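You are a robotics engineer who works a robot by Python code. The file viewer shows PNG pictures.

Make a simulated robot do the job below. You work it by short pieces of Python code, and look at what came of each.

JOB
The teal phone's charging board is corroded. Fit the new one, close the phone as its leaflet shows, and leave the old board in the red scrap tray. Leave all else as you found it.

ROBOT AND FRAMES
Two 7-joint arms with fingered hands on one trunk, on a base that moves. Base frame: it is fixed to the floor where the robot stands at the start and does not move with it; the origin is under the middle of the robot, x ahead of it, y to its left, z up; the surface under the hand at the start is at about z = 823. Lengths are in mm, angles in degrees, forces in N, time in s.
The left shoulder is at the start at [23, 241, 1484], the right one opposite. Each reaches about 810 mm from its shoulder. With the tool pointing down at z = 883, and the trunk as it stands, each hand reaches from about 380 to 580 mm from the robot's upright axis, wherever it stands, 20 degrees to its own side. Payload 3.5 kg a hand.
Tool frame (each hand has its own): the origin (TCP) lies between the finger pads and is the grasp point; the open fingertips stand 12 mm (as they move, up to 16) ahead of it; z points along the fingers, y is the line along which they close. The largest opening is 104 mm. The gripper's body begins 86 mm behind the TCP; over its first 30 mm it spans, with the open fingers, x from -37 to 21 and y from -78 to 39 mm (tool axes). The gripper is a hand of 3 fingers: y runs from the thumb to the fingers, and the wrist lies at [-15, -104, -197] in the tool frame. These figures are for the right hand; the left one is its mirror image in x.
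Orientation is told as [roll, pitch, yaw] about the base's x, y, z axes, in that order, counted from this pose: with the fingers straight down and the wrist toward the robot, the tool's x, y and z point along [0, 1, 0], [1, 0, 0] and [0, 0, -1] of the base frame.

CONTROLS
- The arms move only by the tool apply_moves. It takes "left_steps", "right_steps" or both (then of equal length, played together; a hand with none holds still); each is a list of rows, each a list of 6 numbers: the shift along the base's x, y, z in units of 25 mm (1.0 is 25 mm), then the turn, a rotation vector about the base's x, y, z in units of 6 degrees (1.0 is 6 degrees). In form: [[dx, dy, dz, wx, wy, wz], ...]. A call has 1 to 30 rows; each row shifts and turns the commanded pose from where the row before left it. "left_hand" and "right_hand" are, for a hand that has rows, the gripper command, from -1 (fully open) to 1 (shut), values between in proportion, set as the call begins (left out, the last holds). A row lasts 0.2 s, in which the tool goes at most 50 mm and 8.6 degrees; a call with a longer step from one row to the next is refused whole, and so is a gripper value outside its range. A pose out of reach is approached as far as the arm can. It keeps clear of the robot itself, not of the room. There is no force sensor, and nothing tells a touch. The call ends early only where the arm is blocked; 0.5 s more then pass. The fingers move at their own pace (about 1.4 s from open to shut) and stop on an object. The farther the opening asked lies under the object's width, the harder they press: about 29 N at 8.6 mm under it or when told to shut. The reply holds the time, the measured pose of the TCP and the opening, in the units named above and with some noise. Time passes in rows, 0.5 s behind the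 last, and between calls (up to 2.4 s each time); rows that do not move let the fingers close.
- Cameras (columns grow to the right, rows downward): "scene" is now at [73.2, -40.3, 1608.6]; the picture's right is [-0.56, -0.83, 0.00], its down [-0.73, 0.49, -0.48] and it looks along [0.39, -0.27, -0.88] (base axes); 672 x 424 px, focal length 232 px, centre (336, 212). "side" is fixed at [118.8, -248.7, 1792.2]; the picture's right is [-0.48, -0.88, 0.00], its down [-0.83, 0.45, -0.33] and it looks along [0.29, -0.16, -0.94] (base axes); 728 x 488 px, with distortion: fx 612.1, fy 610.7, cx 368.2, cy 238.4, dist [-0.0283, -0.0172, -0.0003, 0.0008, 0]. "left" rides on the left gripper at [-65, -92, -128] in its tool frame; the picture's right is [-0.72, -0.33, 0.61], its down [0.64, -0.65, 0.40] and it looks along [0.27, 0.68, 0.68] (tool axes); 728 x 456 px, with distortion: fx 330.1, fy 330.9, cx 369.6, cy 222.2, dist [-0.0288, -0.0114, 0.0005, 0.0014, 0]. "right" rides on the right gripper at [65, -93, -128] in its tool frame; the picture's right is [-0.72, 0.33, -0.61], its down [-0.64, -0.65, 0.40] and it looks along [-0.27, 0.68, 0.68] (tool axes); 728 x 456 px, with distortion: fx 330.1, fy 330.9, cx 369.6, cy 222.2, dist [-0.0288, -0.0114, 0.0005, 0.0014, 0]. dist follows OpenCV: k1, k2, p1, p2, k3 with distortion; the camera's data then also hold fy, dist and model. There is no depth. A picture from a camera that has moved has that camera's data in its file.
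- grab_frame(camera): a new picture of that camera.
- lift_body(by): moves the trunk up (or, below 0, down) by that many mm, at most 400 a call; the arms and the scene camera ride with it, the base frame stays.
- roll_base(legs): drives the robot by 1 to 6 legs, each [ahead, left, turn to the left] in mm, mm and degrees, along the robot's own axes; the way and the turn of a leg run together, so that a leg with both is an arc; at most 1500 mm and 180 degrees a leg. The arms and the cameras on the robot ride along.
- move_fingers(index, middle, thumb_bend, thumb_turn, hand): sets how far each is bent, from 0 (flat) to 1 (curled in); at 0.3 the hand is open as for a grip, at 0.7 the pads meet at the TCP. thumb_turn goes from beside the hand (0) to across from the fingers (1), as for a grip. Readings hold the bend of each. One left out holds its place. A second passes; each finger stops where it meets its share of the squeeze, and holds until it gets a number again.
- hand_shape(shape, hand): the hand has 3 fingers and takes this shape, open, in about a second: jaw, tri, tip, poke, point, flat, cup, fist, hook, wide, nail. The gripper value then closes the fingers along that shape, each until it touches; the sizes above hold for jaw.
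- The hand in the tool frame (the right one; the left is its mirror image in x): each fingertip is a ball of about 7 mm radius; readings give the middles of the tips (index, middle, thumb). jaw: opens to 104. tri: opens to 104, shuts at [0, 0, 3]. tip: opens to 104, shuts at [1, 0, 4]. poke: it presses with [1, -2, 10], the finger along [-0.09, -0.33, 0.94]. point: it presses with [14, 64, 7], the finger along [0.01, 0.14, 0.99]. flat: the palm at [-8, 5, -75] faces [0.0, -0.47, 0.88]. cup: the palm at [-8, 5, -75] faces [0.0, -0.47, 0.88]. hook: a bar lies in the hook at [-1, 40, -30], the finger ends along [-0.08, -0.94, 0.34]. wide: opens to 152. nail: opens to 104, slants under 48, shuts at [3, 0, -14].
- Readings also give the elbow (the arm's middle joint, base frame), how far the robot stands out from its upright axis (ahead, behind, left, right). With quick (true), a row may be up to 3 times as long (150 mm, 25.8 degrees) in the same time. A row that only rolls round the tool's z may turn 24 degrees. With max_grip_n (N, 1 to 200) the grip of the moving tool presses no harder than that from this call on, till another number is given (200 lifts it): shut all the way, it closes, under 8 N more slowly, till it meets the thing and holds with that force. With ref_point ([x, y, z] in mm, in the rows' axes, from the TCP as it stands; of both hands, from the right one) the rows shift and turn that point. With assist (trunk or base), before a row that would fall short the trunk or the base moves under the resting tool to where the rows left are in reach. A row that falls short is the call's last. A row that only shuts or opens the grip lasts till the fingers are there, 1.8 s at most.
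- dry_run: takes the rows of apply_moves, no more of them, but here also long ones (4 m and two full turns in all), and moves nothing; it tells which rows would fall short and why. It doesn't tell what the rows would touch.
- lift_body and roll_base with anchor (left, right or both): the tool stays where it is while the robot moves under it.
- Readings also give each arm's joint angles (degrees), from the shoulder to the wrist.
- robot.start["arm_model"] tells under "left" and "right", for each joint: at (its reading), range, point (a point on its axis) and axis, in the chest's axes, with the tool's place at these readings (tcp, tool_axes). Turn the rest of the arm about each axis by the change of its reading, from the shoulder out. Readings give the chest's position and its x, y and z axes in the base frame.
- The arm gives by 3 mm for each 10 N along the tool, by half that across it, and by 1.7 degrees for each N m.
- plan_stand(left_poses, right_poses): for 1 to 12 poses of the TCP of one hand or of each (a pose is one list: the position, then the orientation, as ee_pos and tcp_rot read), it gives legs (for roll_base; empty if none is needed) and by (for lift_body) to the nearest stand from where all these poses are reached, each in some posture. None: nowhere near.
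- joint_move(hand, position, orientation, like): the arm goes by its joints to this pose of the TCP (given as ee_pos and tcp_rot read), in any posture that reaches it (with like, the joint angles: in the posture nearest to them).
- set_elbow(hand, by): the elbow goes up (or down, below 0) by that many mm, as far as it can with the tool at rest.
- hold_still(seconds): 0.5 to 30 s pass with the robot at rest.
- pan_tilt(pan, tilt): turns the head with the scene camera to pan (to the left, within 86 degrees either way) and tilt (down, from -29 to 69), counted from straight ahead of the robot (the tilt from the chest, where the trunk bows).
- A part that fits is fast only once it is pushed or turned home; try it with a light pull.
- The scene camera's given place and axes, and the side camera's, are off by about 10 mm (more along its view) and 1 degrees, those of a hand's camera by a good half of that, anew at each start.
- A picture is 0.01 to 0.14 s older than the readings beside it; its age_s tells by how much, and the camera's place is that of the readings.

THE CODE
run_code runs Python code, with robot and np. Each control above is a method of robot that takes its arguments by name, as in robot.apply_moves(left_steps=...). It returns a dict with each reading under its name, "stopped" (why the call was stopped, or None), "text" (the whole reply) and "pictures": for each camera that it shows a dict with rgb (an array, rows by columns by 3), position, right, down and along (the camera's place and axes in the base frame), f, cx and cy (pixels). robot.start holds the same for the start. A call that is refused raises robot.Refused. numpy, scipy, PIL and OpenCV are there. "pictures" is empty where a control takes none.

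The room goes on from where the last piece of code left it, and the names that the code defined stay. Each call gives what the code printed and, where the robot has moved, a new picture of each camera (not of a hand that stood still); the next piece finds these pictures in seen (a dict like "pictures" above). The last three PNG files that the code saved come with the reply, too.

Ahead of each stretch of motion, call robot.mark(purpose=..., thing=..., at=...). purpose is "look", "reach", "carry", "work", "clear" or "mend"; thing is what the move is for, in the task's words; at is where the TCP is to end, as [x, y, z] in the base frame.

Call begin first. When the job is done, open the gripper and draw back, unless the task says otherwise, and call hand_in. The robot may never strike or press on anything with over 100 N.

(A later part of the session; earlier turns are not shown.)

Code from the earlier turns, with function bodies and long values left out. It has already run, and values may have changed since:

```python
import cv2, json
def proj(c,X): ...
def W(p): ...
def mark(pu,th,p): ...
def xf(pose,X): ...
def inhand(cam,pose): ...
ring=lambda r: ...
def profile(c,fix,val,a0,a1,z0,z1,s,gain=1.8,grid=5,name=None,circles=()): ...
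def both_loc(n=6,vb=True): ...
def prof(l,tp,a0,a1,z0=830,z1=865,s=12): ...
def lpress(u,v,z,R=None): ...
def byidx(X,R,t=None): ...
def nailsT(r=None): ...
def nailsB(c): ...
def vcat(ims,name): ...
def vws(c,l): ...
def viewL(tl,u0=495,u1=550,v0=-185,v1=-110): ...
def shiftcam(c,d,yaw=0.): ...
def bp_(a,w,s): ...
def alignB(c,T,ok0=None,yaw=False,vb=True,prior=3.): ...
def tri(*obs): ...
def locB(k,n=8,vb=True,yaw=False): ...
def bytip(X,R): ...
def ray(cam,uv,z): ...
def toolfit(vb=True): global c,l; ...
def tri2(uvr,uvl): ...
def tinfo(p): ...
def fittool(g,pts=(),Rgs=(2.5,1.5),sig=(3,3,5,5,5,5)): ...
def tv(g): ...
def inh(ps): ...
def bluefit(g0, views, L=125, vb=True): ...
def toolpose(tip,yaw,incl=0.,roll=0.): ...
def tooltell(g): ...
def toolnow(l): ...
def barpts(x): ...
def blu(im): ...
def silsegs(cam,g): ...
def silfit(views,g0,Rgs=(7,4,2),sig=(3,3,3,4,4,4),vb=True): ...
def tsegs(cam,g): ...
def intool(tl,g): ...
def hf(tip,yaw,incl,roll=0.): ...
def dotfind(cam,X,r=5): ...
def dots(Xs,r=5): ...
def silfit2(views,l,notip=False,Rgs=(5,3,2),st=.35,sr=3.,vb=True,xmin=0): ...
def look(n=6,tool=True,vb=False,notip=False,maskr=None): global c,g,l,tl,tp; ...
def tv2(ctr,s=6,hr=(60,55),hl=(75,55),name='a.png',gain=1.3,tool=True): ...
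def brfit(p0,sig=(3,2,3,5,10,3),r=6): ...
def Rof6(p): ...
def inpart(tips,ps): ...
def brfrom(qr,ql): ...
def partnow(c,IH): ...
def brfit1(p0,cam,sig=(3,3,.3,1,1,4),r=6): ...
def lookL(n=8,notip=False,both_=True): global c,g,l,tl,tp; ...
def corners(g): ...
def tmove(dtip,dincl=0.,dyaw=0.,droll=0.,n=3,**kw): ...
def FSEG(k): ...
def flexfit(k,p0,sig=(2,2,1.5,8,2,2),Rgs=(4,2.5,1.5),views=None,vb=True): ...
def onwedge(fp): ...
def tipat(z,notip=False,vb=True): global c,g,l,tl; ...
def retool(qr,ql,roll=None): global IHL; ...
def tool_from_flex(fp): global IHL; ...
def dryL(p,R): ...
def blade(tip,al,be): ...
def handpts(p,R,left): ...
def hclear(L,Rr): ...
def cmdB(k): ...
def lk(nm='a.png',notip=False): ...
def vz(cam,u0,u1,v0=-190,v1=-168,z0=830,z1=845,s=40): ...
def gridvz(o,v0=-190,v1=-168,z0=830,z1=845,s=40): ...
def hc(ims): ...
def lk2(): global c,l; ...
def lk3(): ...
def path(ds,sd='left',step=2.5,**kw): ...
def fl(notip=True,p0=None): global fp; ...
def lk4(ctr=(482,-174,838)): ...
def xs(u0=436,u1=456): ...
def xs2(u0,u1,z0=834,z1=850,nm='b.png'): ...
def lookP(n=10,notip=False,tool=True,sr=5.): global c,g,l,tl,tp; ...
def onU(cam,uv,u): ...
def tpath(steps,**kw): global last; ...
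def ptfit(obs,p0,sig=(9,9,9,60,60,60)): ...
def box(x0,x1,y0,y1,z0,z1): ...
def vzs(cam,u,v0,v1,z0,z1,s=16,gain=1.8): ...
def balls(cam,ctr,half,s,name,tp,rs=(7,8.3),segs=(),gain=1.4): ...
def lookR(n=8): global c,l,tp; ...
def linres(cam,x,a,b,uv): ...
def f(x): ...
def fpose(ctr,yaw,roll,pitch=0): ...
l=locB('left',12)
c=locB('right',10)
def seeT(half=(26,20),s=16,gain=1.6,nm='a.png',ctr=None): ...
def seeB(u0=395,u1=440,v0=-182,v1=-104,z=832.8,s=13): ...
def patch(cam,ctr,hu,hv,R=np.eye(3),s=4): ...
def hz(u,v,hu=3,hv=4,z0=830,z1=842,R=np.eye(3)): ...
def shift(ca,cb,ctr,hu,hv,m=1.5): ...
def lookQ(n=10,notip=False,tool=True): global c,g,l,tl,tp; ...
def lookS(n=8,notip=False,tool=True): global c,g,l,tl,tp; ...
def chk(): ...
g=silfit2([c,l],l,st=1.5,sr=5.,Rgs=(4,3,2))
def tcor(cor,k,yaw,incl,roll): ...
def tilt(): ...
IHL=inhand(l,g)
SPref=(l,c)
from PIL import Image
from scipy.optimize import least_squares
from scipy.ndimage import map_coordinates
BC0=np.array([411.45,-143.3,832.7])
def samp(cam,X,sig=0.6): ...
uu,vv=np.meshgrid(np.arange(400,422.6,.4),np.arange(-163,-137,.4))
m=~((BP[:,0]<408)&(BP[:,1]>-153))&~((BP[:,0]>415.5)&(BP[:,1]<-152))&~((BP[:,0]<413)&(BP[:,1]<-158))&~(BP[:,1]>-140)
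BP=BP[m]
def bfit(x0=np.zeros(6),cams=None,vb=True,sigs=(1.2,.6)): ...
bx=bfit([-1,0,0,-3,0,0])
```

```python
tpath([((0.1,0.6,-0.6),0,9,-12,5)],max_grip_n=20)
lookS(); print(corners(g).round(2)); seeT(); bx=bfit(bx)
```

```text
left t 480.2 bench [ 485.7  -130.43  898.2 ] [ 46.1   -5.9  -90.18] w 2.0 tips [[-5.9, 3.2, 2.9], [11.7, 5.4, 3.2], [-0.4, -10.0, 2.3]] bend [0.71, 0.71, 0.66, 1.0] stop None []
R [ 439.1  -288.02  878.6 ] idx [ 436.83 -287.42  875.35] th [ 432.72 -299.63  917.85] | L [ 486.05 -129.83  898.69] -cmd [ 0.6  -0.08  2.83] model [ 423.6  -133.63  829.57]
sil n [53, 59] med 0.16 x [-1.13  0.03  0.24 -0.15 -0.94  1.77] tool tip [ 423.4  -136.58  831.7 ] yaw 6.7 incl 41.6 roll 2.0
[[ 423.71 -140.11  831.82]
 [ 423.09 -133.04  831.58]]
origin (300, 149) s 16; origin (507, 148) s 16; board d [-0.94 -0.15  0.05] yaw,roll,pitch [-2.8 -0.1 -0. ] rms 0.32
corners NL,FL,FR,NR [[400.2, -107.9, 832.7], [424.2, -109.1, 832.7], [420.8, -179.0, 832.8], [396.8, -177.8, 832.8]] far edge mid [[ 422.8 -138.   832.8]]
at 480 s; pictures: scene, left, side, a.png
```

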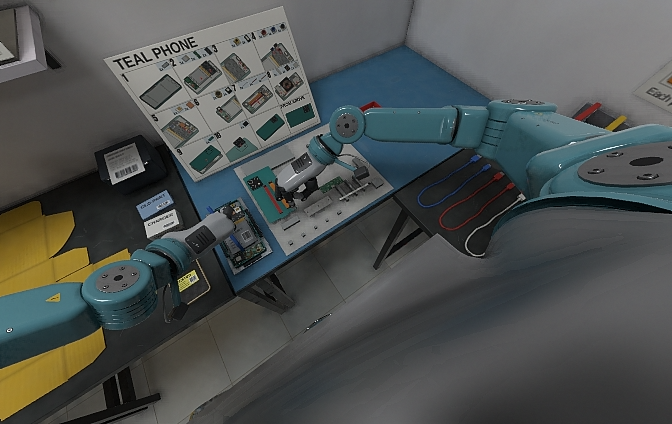

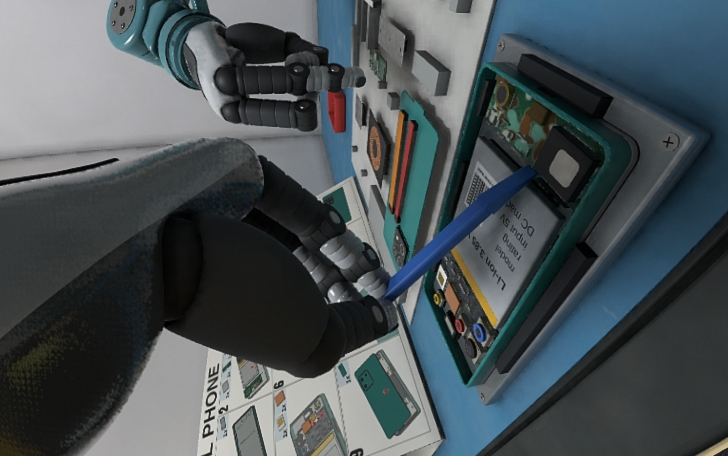

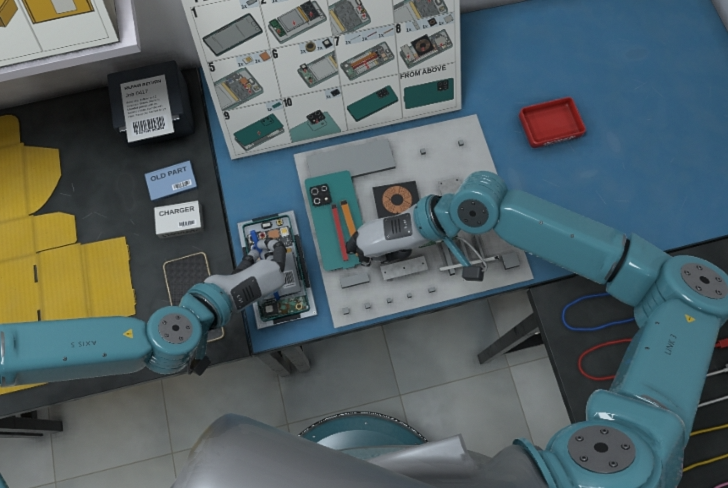

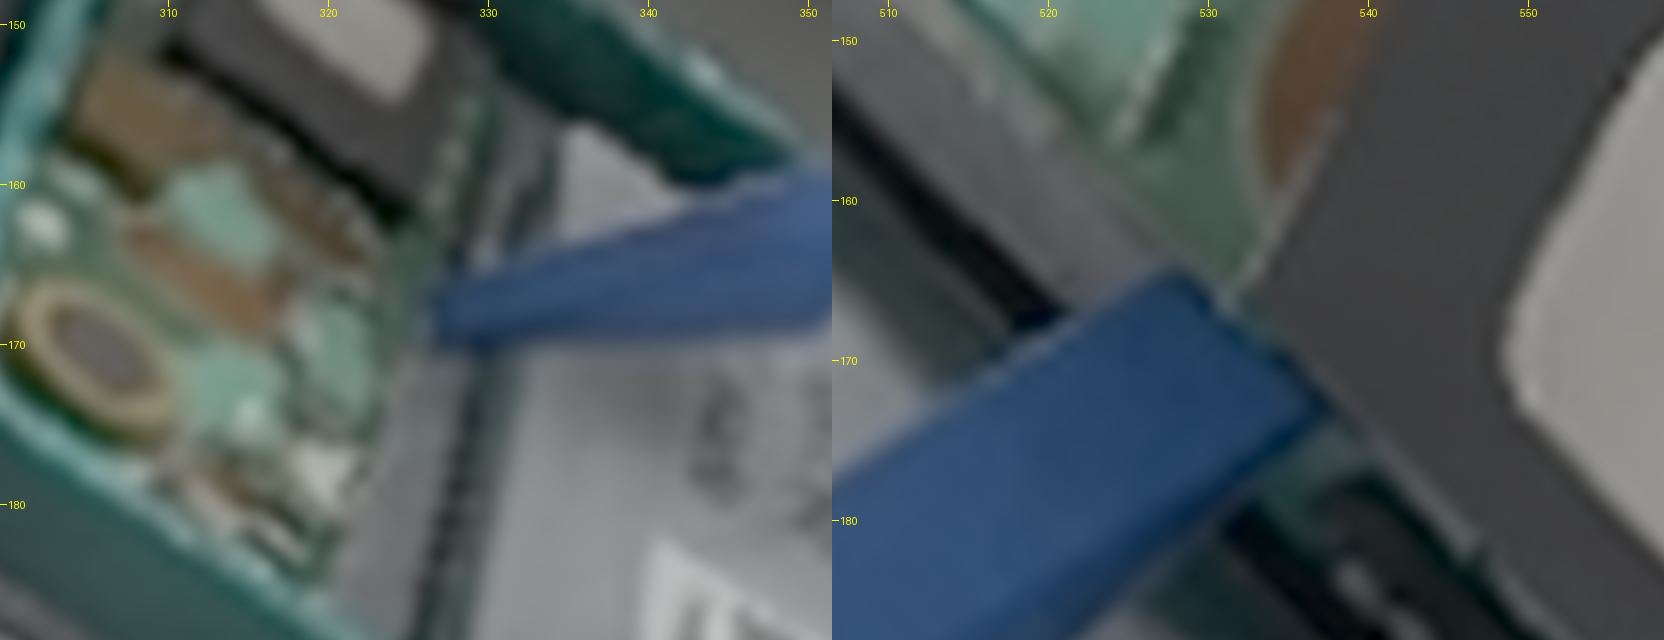

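```python
tpath([((0.0,0.6,0.7),0,-5,-24,8)],max_grip_n=20)
lookS(); print(corners(g).round(2)); seeT(); bx=bfit(bx)
```

```text
left t 482.2 bench [ 486.99 -137.64  899.2 ] [ 47.2   11.6  -78.68] w 1.4 tips [[-5.9, 3.2, 2.9], [10.4, 2.4, 2.6], [-0.8, -10.8, 2.1]] bend [0.71, 0.71, 0.66, 1.0] stop None []
R [ 438.97 -287.93  878.79] idx [ 436.7  -287.33  875.53] th [ 432.58 -299.54  918.03] | L [ 486.21 -137.37  899.27] -cmd [-0.08  0.69  3.54] model [ 422.85 -132.51  831.05]
sil n [51, 58] med 0.17 x [-1.34  0.15 -0.27  1.3  -1.24  1.41] tool tip [ 423.32 -135.56  832.45] yaw 1.9 incl 41.9 roll -14.4
[[ 424.23 -138.88  831.57]
 [ 422.42 -132.25  833.34]]
origin (301, 148) s 16; origin (507, 149) s 16; board d [-0.78 -0.02  0.28] yaw,roll,pitch [-2.9 -0.2 -0.5] rms 0.62
corners NL,FL,FR,NR [[400.4, -107.8, 832.7], [424.4, -109.0, 833.0], [420.9, -178.9, 833.2], [396.9, -177.7, 833.0]] far edge mid [[ 423.  -137.9  833.1]]
at 482 s; pictures: scene, left, side, a.png
```

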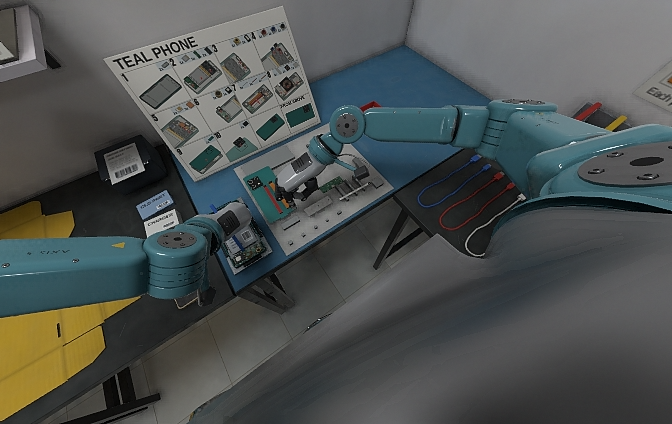

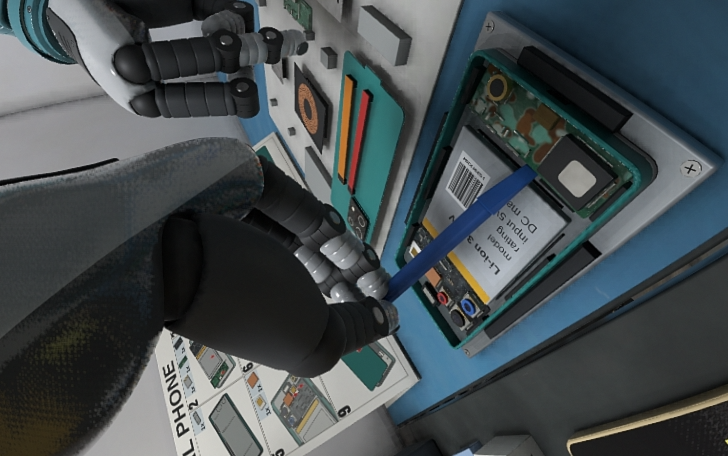

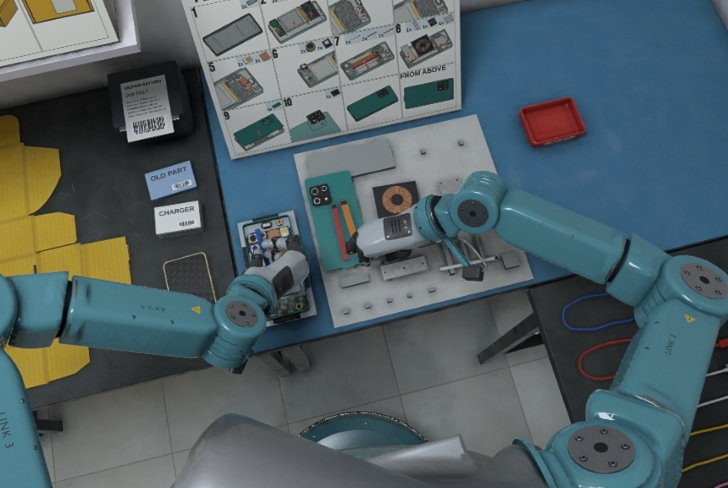

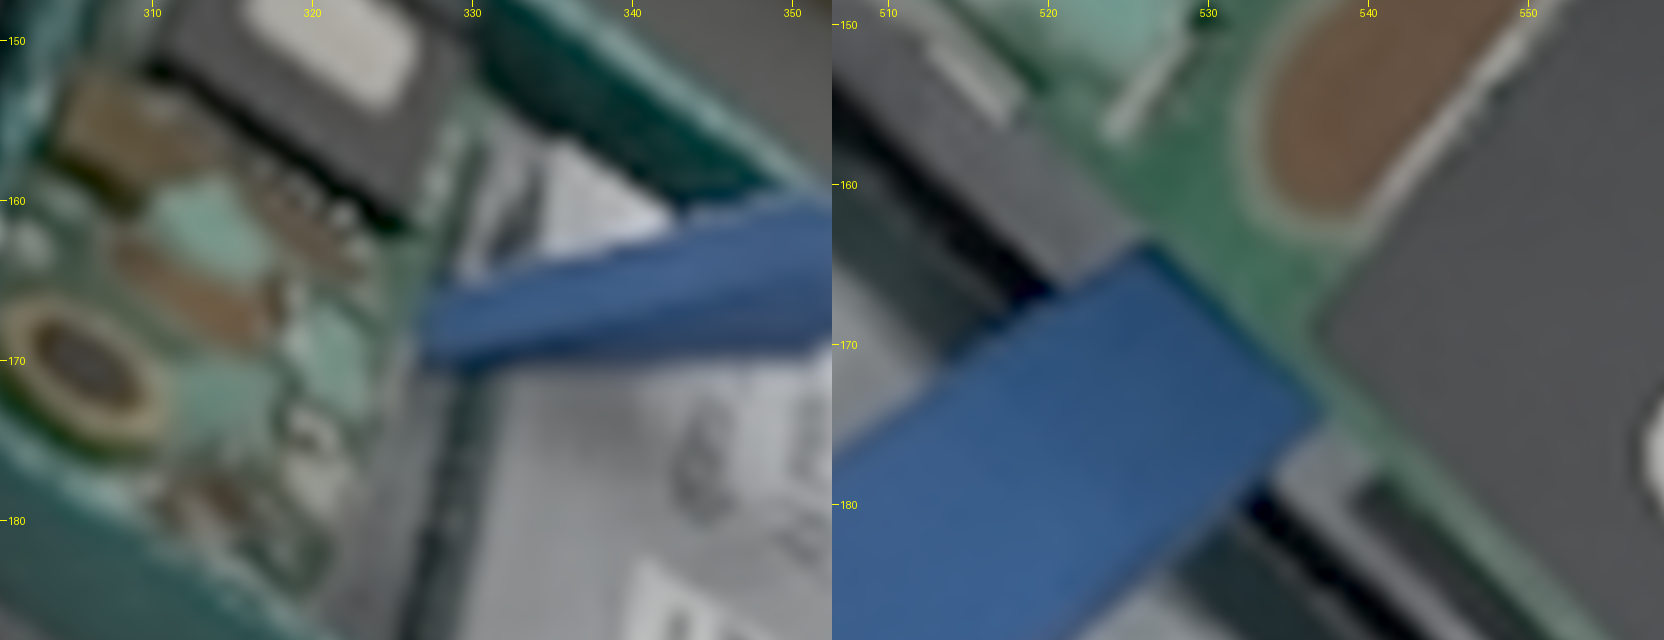

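```python
tpath([((1.6,0,0),0,0,0,1),((0.4,0.2,-0.9),0,7,21,5),((-4.2,0.2,0),0,0,0,3)],max_grip_n=20)
lookS(); print(corners(g).round(2)); seeT(); bx=bfit(bx)
```

```text
left t 484.2 bench [ 486.38 -126.32  898.2 ] [ 46.1   -3.8  -85.98] w 1.1 tips [[-5.9, 3.2, 2.9], [11.2, 4.2, 3.8], [-0.8, -10.8, 2.1]] bend [0.71, 0.71, 0.66, 1.0] stop None []
R [ 439.04 -287.89  878.56] idx [ 436.78 -287.29  875.31] th [ 432.68 -299.5   917.8 ] | L [ 485.16 -127.15  898.71] -cmd [ 1.99 -0.14  3.09] model [ 423.03 -133.    829.44]
sil n [52, 59] med 0.18 x [-1.43 -0.5   0.28  1.25 -0.86  2.31] tool tip [ 423.38 -136.42  831.66] yaw 9.8 incl 41.9 roll 1.3
[[ 423.91 -139.93  831.74]
 [ 422.85 -132.91  831.57]]
origin (300, 149) s 16; origin (506, 149) s 16; board d [-0.96 -0.01  0.11] yaw,roll,pitch [-2.8 -0.4 -0.3] rms 0.35
corners NL,FL,FR,NR [[400.2, -107.8, 832.5], [424.2, -108.9, 832.6], [420.8, -178.9, 833.1], [396.8, -177.7, 833.0]] far edge mid [[ 422.8 -137.9  832.8]]
at 484 s; pictures: scene, left, side, a.png
```

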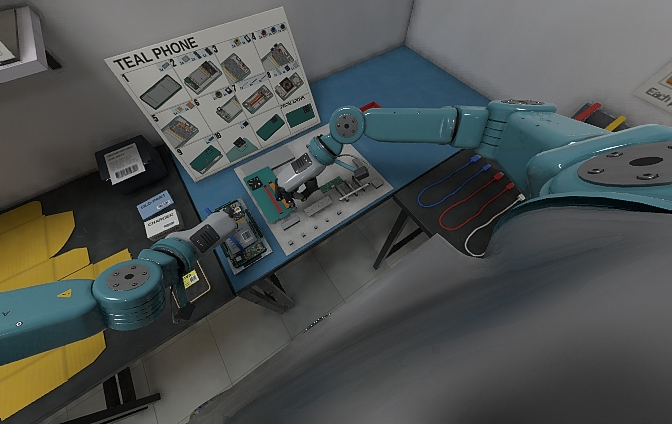

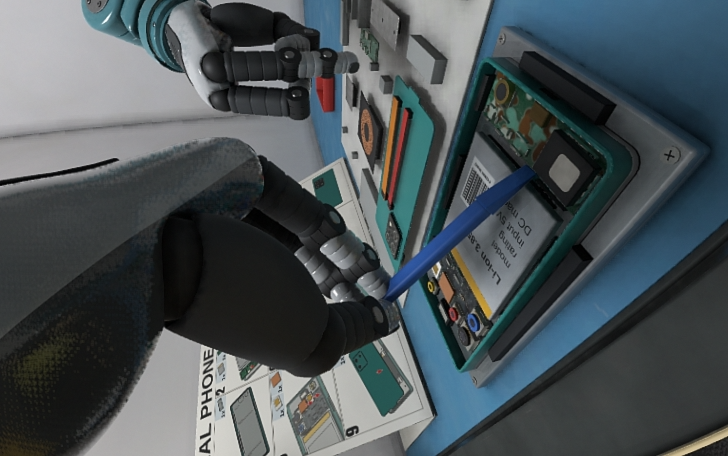

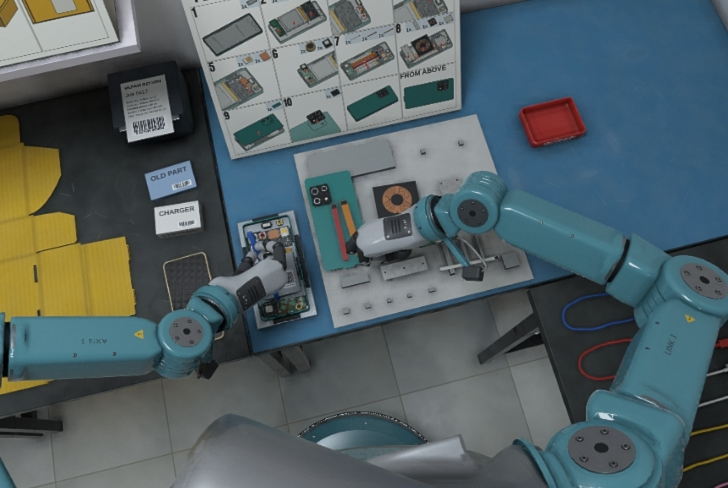

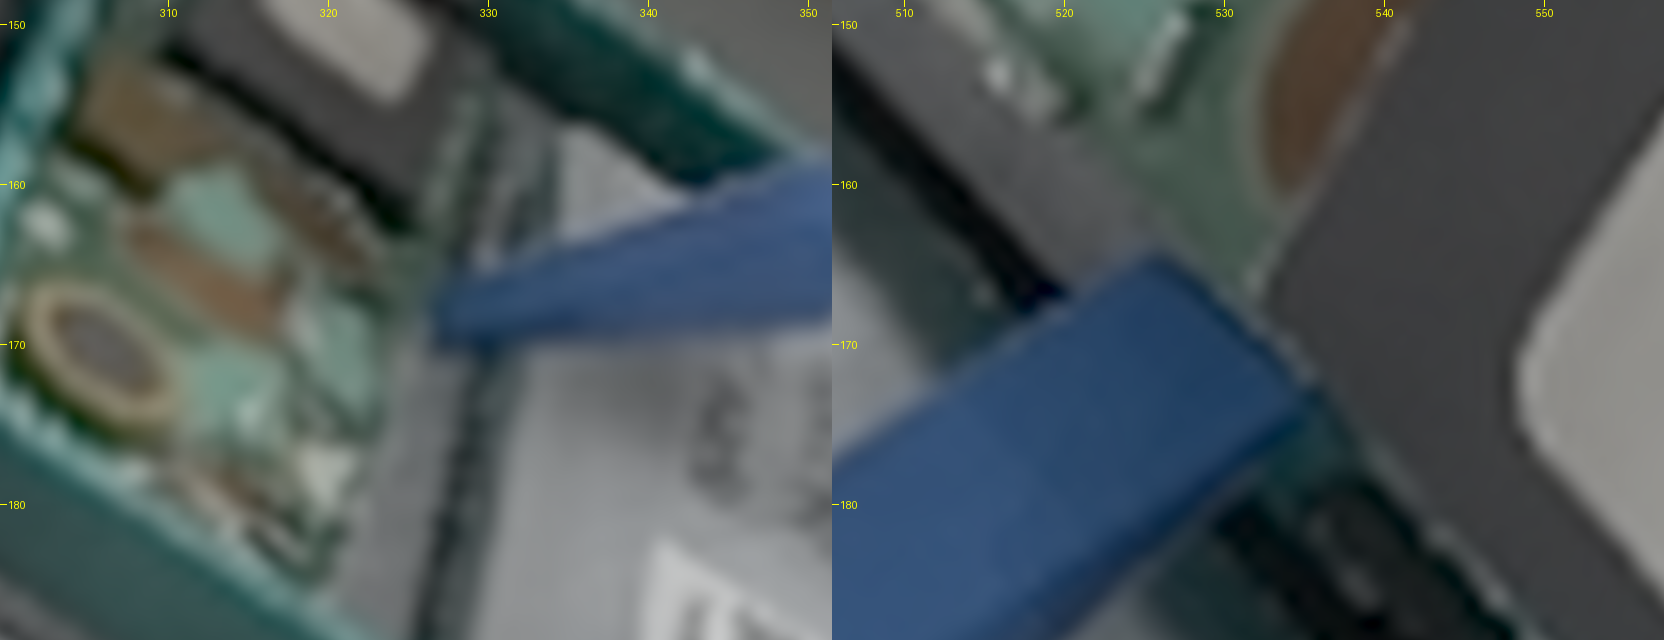

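```python
tpath([((-0.3,0.3,0.4),0,-2,-14,5)],max_grip_n=20)
lookS(); print(corners(g).round(2)); seeT(); bx=bfit(bx); chk()
```

```text
left t 485.6 bench [ 484.83 -130.66  899.2 ] [ 46.7    6.6  -78.68] w 1.0 tips [[-5.9, 3.2, 2.9], [10.5, 3.4, 2.6], [-0.8, -10.8, 2.1]] bend [0.71, 0.71, 0.66, 1.0] stop None []
R [ 439.   -287.78  878.64] idx [ 436.73 -287.18  875.38] th [ 432.62 -299.39  917.88] | L [ 484.8  -130.46  899.88] -cmd [1.22 0.42 4.3 ] model [ 421.99 -131.71  831.  ]
sil n [49, 57] med 0.17 x [-1.43  0.12 -0.27  1.3  -0.85  2.34] tool tip [ 423.36 -135.86  832.03] yaw 7.7 incl 42.5 roll -8.9
[[ 424.32 -139.23  831.48]
 [ 422.4  -132.48  832.57]]
origin (300, 148) s 16; origin (505, 148) s 16; board d [-0.86  0.01  0.24] yaw,roll,pitch [-2.7 -0.4 -0.5] rms 0.55
corners NL,FL,FR,NR [[400.2, -107.8, 832.6], [424.2, -108.9, 832.8], [421.0, -178.8, 833.3], [397.0, -177.7, 833.1]] far edge mid [[ 422.9 -137.8  833. ]]
spk (array([1. , 0.5]), 0.98) (array([0.7, 1.3]), 0.99)
board (array([-0.9, -0.2]), 0.93) (array([-1.1,  0.6]), 0.93)
motor (array([-2.3,  0.2]), 0.87) (array([-2.5,  0.6]), 0.93)
batt (array([0.1, 0.1]), 0.59) (array([-0.2,  0.4]), 0.91)
at 486 s; pictures: scene, left, side, a.png
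```

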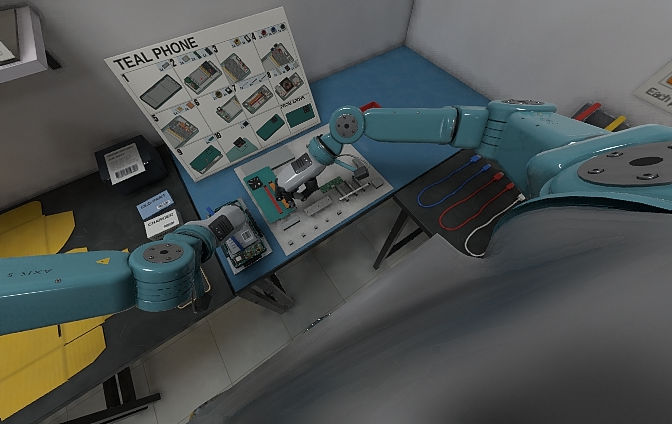

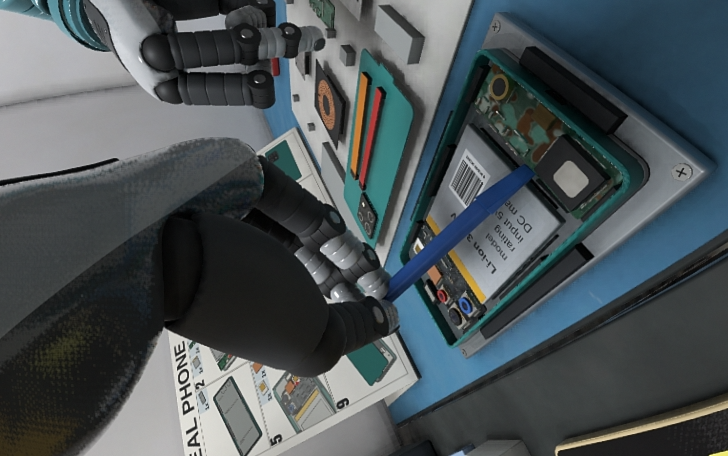

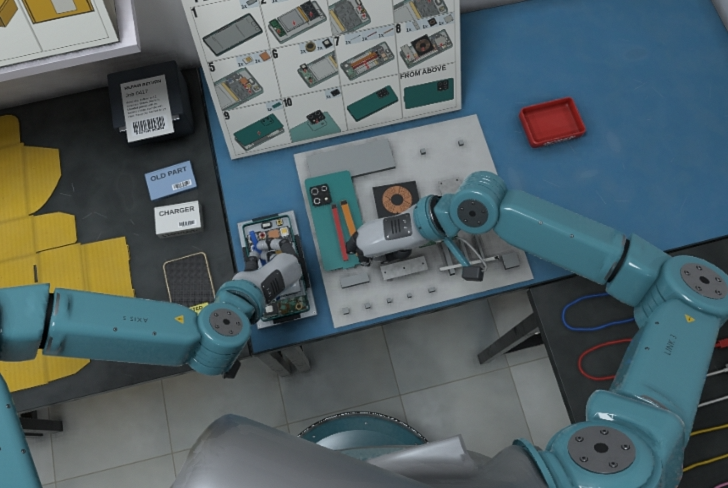

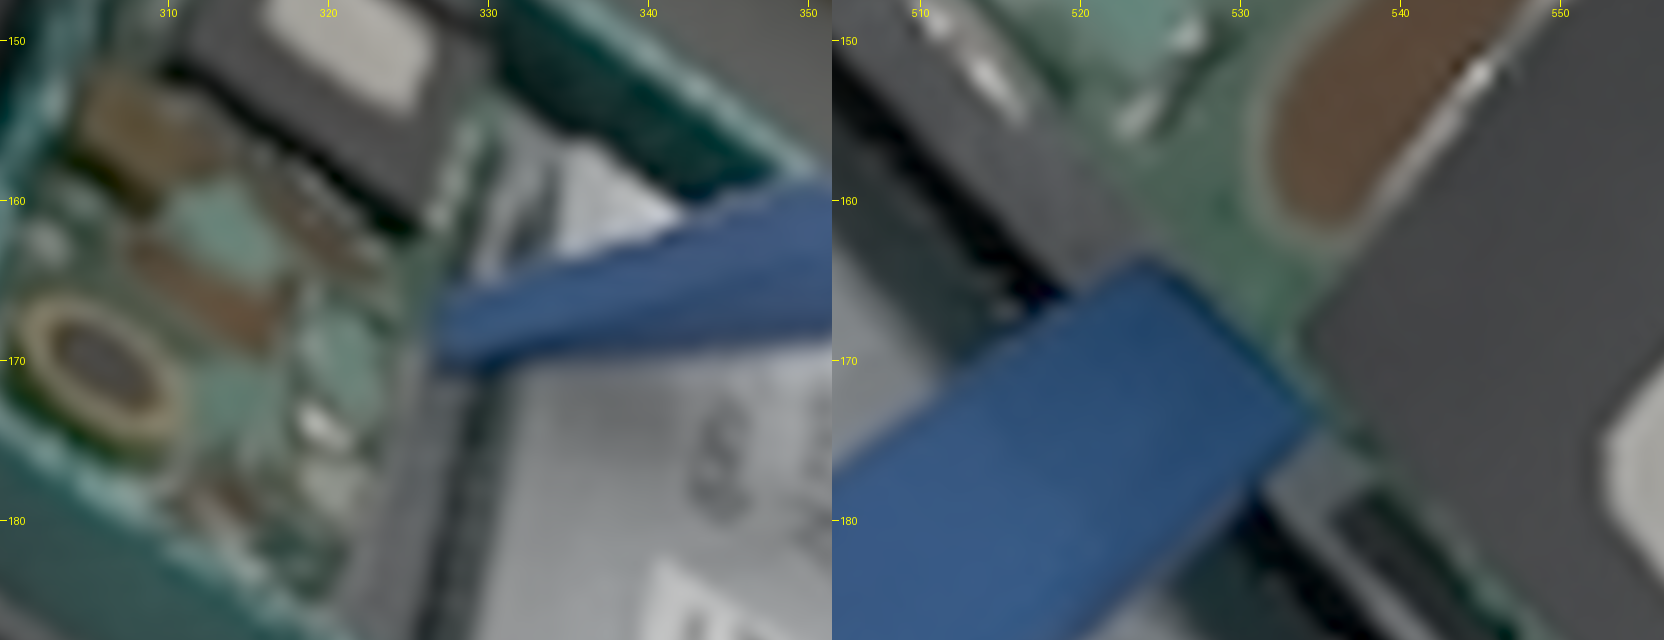

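```python
def sub(ca,cb,ctr,hu,hv):
    uu,vv=np.meshgrid(np.arange(-hu,hu+.01,.3),np.arange(-hv,hv+.01,.3)); P=np.c_[uu.ravel(),vv.ravel(),0*uu.ravel()]+ctr
    cb2=dict(ca); 
    for k in list(cb2):
        if k.startswith('_bl'): del cb2[k]
    cb2['fl']=cb.get('fl',cb['rgb']); r=samp(ca,P,.7); r=(r-r.mean(0))/r.std()
    def f(x):
        s=samp(cb2,P+[x[0],x[1],0],.7); s=s-s.mean(0); return (s/ (samp(ca,P,.7).std())-r).ravel()
    best=min(((du,dv) for du in np.arange(-2,2.1,1) for dv in np.arange(-2,6.1,1)),key=lambda x:(f(x)**2).sum())
    return least_squares(f,np.array(best)+.01,loss='soft_l1',f_scale=.3,diff_step=None).x
def mv(ca,cb):
    bg=sub(ca,cb,np.array([455,-160,835.7]),10,8)
    print('bg',bg.round(2),{nm:(sub(ca,cb,np.array(ctr),hu,hv)-bg).round(2).tolist() for nm,ctr,hu,hv in(('far',(416.5,-148,832.7),3.5,5),('mid',(410,-148,832.7),3,6),('near',(401,-153,832.7),2.3,3.5),('spk',(412,-121,836),7,8),('mot',(405,-167,835.7),5,5))})
c_rolled=c
tpath([((3.0,0,0.3),0,0,0,1),((0.3,0.2,-0.3),0,2,14,4),((-2.6,0.3,0),0,0,0,3)],max_grip_n=20)
lookS(); print(corners(g).round(2)); seeT(); mv(c_rolled,c); c_ref=c
```

```text
left t 487.6 bench [ 484.15 -126.5   898.4 ] [ 46.    -3.5  -86.08] w 0.5 tips [[-5.9, 3.2, 2.9], [9.9, 3.8, 3.0], [-0.4, -9.8, 2.3]] bend [0.71, 0.71, 0.67, 1.0] stop None []
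R [ 439.03 -288.02  878.58] idx [ 436.77 -287.42  875.32] th [ 432.66 -299.64  917.82] | L [ 484.91 -125.92  899.29] -cmd [1.35 0.29 3.28] model [ 422.63 -131.28  830.12]
sil n [49, 59] med 0.19 x [-1.21  0.03  0.15  1.38 -0.5   2.64] tool tip [ 423.47 -135.73  831.65] yaw 9.8 incl 42.2 roll 1.4
[[ 424.   -139.24  831.73]
 [ 422.94 -132.22  831.56]]
origin (300, 149) s 16; origin (505, 148) s 16; bg [ 0.21 -0.69] {'far': [-0.54, 0.91], 'mid': [-0.6, 0.63], 'near': [-0.2, 0.68], 'spk': [-0.51, -0.08], 'mot': [0.72, 0.84]}
at 488 s; pictures: scene, left, side, a.png
```

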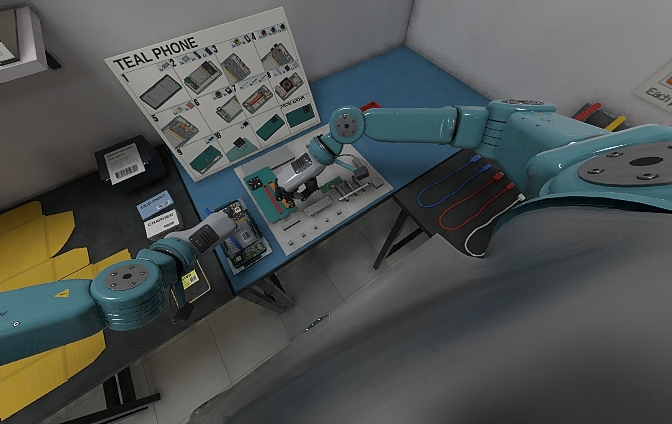

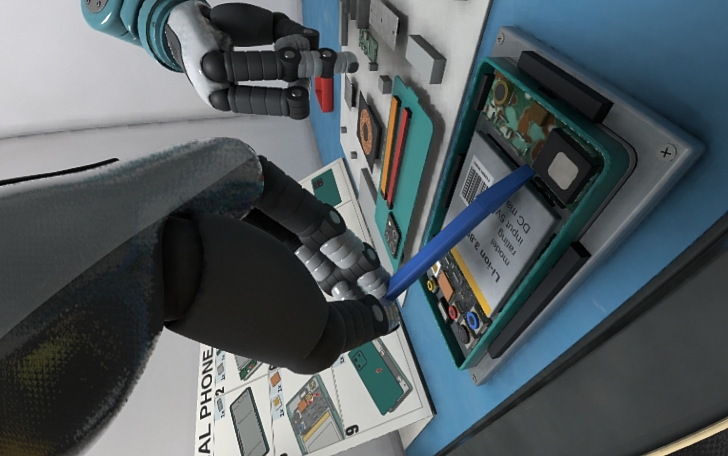

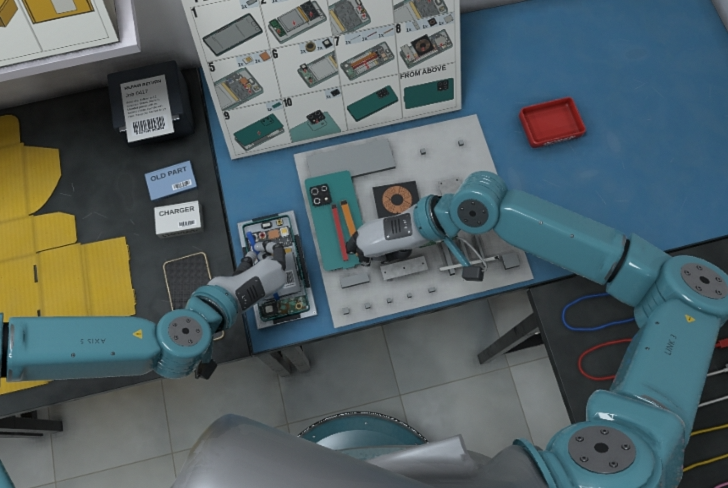

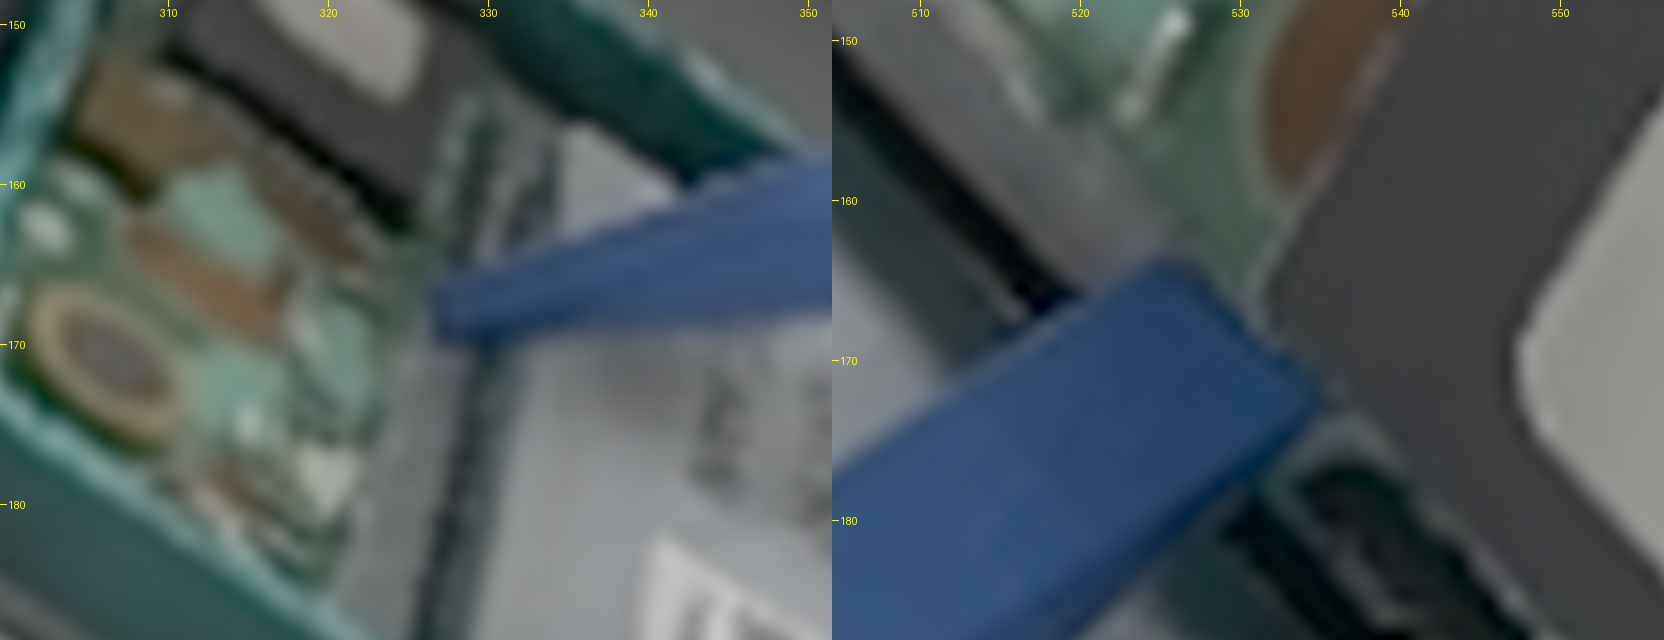

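```python
def mv(ca,cb):
    bg=sub(ca,cb,np.array([399,-180,838]),6,5)
    print('bg',bg.round(2),{nm:(sub(ca,cb,np.array(ctr),hu,hv)-bg).round(2).tolist() for nm,ctr,hu,hv in(('far',(416.5,-148,832.7),3.5,5),('mid',(410,-148,832.7),3,6),('near',(401,-153,832.7),2.3,3.5),('spk',(412,-121,836),7,8),('mot',(405,-167,835.7),5,5))})
mv(c_rolled,c_ref)
tpath([((-0.1,0,0.3),0,0,-6,3)],max_grip_n=20)
lookS(); print(corners(g).round(2)); seeT(); mv(c_ref,c)
```

```text
bg [-0.06  0.33] {'far': [-0.26, -0.11], 'mid': [-0.32, -0.39], 'near': [0.08, -0.34], 'spk': [-0.24, -1.1], 'mot': [1.0, -0.18]}
left t 488.6 bench [ 484.91 -127.44  898.7 ] [ 46.     0.8  -81.88] w 0.5 tips [[-5.9, 3.2, 2.9], [9.9, 3.8, 3.0], [0.1, -9.4, 1.6]] bend [0.71, 0.71, 0.67, 1.0] stop None []
R [ 439.02 -287.9   878.62] idx [ 436.76 -287.3   875.37] th [ 432.65 -299.52  917.87] | L [ 484.82 -126.92  899.05] -cmd [1.13 0.15 2.87] model [ 422.32 -131.76  830.03]
sil n [50, 56] med 0.18 x [-1.6   0.3  -0.07  1.39 -0.88  2.07] tool tip [ 423.35 -135.63  831.8 ] yaw 9.4 incl 42.0 roll -3.2
[[ 424.11 -139.09  831.6 ]
 [ 422.59 -132.17  832.  ]]
origin (300, 148) s 16; origin (505, 149) s 16; bg [ 0.08 -0.29] {'far': [-0.2, 0.21], 'mid': [0.04, 0.49], 'near': [-0.22, 0.18], 'spk': [0.12, 0.49], 'mot': [-0.31, 0.08]}
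at 489 s; pictures: scene, left, side, a.png
```

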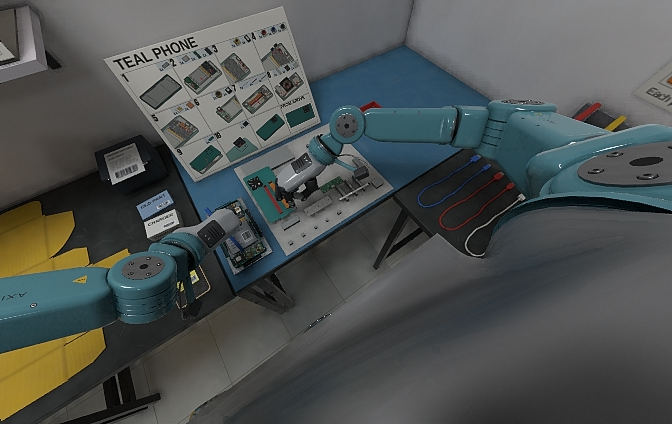

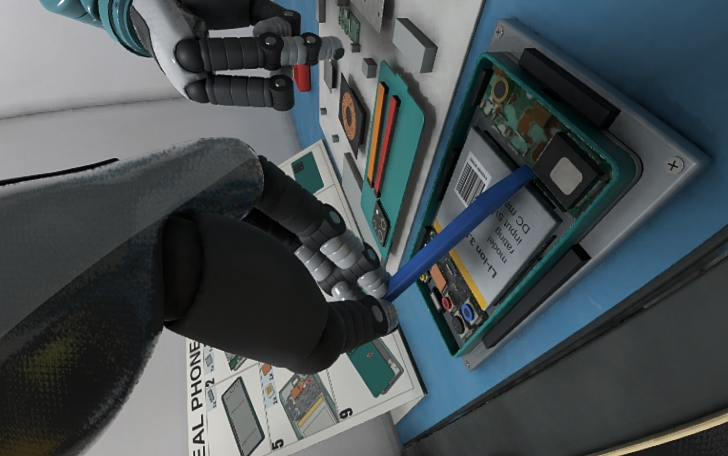

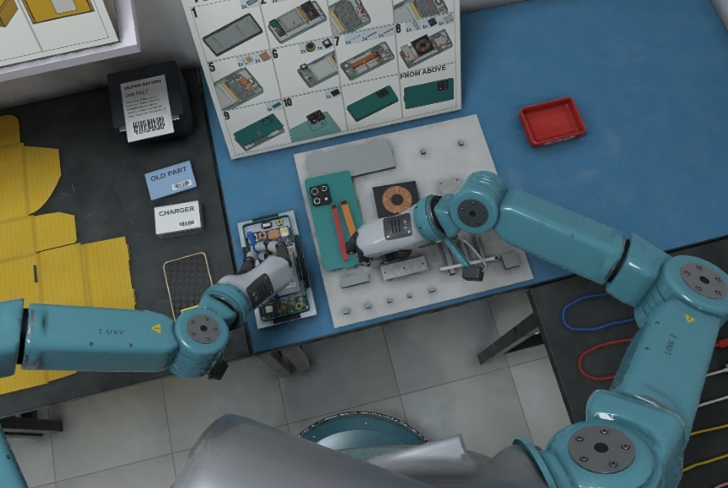

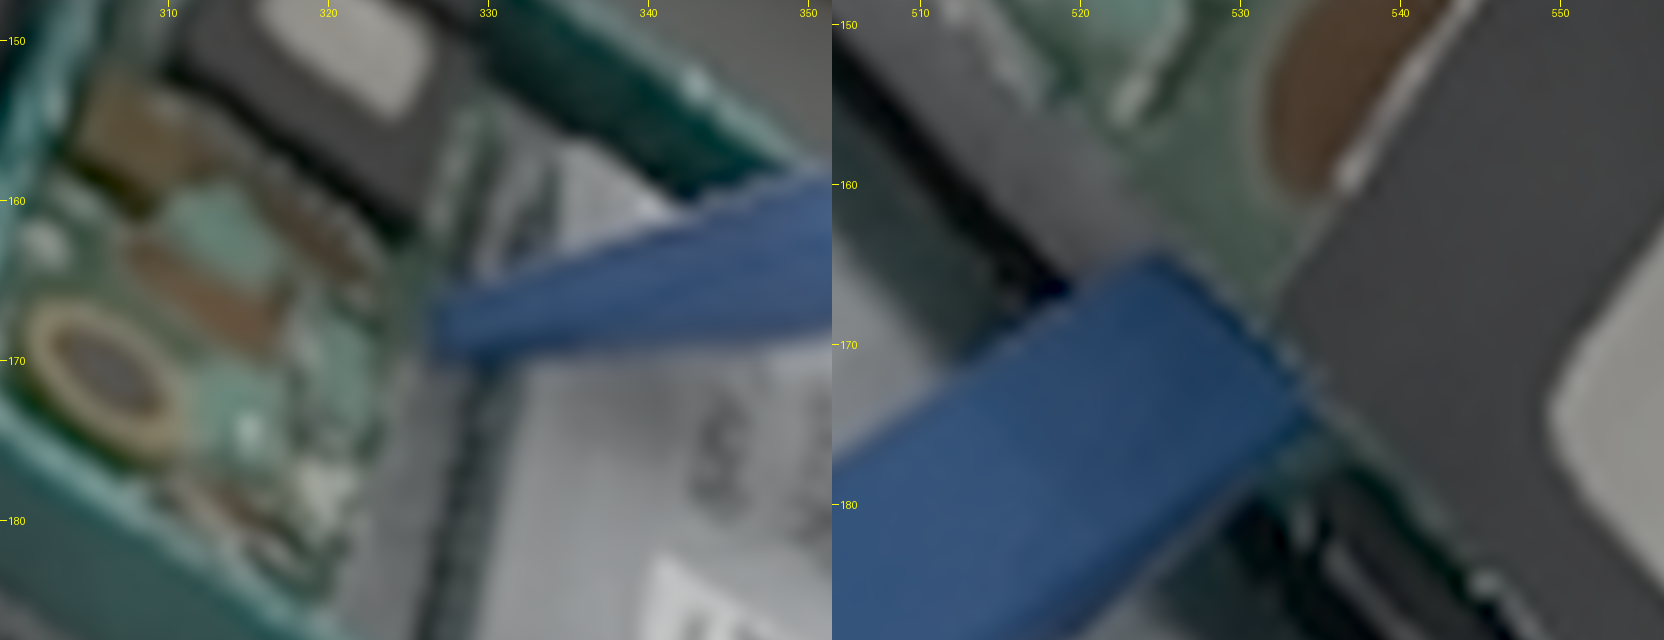

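```python
c_1=c
tpath([((0.2,0,0.3),0,-1,-5,3)],max_grip_n=20)
lookS(16); print(corners(g).round(2)); seeT(); mv(c_ref,c); mv(c_1,c)
```

```text
left t 489.6 bench [ 486.9  -129.49  897.5 ] [ 46.1    4.3  -79.58] w 1.2 tips [[-5.9, 3.2, 2.9], [9.9, 3.8, 3.0], [-0.7, -9.6, 2.7]] bend [0.71, 0.71, 0.67, 1.0] stop None []
R [ 439.   -287.89  878.5 ] idx [ 436.73 -287.29  875.24] th [ 432.62 -299.5   917.74] | L [ 485.73 -127.89  898.6 ] -cmd [1.54 0.98 2.3 ] model [ 422.93 -131.06  829.76]
sil n [50, 56] med 0.19 x [-1.65  0.41 -0.13  1.36 -1.63  2.08] tool tip [ 423.42 -135.42  832.13] yaw 8.8 incl 41.4 roll -6.7
[[ 424.32 -138.83  831.72]
 [ 422.53 -132.01  832.55]]
origin (301, 148) s 16; origin (504, 147) s 16; bg [ 0.14 -0.18] {'far': [-0.12, 1.41], 'mid': [0.15, 0.65], 'near': [-0.21, 0.24], 'spk': [0.09, 1.06], 'mot': [-0.42, 0.06]}
bg [0.07 0.1 ] {'far': [0.16, 1.05], 'mid': [0.09, 0.08], 'near': [-0.02, 0.07], 'spk': [-0.03, 0.59], 'mot': [-0.1, -0.01]}
at 490 s; pictures: scene, left, side, a.png
```

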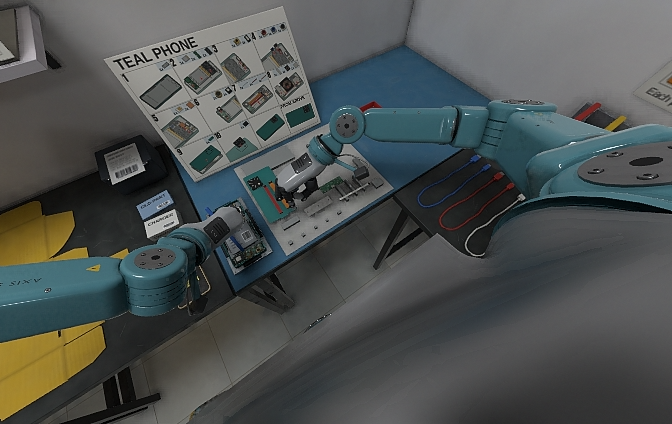

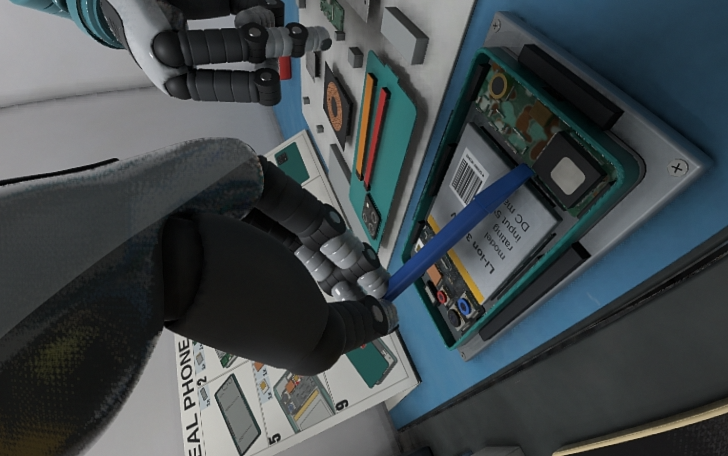

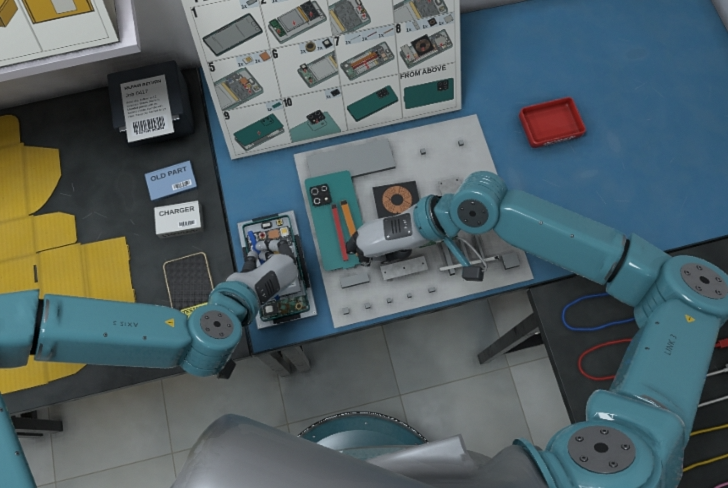

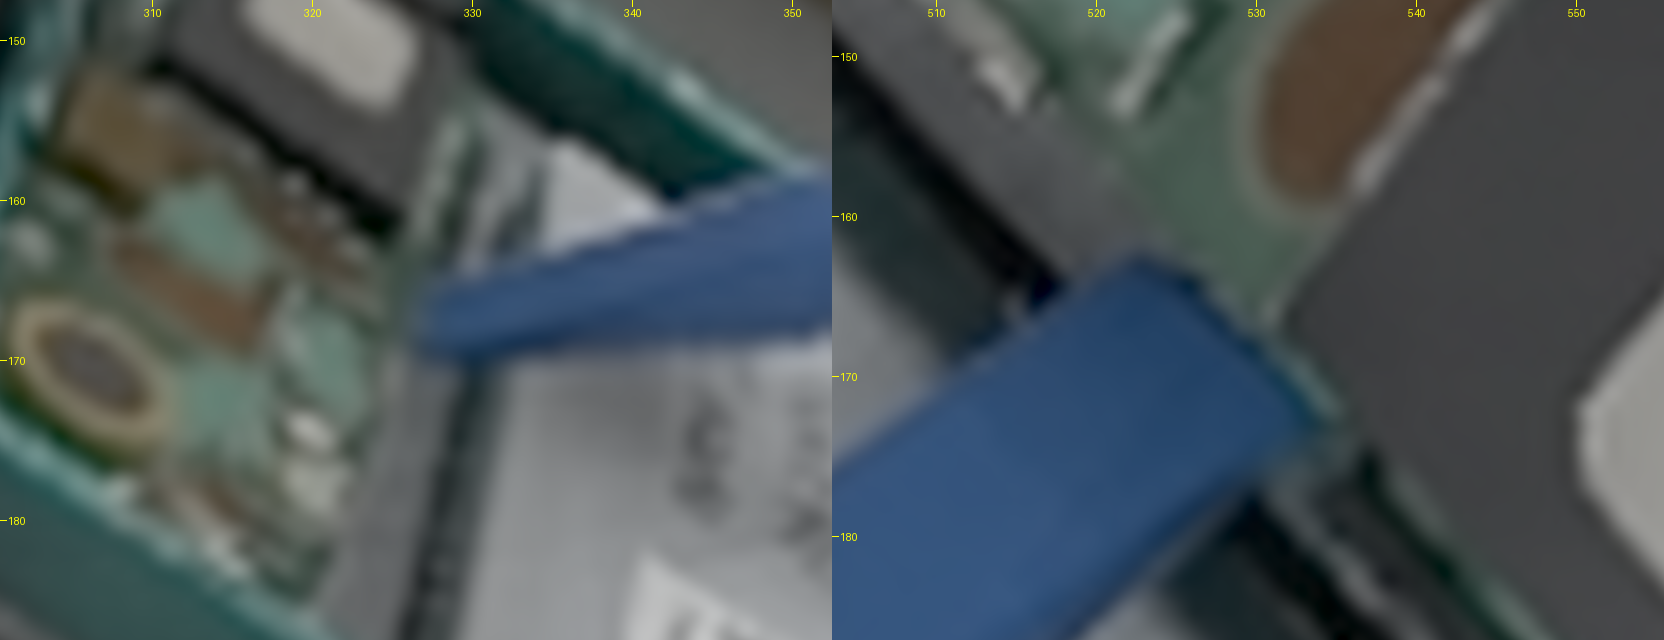

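```python
c_2=c
tpath([((-0.1,0,0.1),0,-2,-2,1),((-1.9,-0.1,0.0),0,-24,-1,8)],max_grip_n=20)
lookS(16); print(corners(g).round(2)); seeT(); mv(c_ref,c); mv(c_2,c); bx=bfit(bx)
```

```text
left t 491.9 bench [ 480.69 -157.62  898.4 ] [  46.6     6.7  -103.38] w 1.0 tips [[-9.7, 4.1, 4.2], [10.5, 4.9, 3.3], [0.1, -9.8, 1.3]] bend [0.7, 0.71, 0.67, 1.0] stop None []
R [ 439.13 -288.29  878.44] idx [ 436.86 -287.69  875.18] th [ 432.75 -299.92  917.68] | L [ 479.72 -157.57  900.01] -cmd [ 2.61 -0.16  3.72] model [ 422.21 -132.42  831.07]
sil n [40, 58] med 0.16 x [-1.83  0.37  0.48  0.26  0.5   0.87] tool tip [ 423.45 -134.65  831.73] yaw -19.5 incl 43.6 roll -10.7
[[ 422.89 -138.1   831.07]
 [ 424.01 -131.21  832.39]]
origin (300, 148) s 16; origin (509, 154) s 16; bg [0.18 0.4 ] {'far': [0.04, 0.72], 'mid': [0.29, 0.49], 'near': [0.1, 0.58], 'spk': [-0.32, 0.65], 'mot': [0.49, 0.05]}
bg [-0.04  0.58] {'far': [0.2, -0.14], 'mid': [0.23, -0.19], 'near': [0.4, 0.47], 'spk': [-0.32, -0.44], 'mot': [1.05, -0.09]}
board d [-0.59  0.42  0.07] yaw,roll,pitch [-2.1 -0.3 -0.5] rms 0.35
corners NL,FL,FR,NR [[400.1, -107.5, 832.5], [424.1, -108.3, 832.7], [421.6, -178.3, 833.1], [397.6, -177.4, 832.9]] far edge mid [[ 423.1 -137.3  832.8]]
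at 492 s; pictures: scene, left, side, a.png
```

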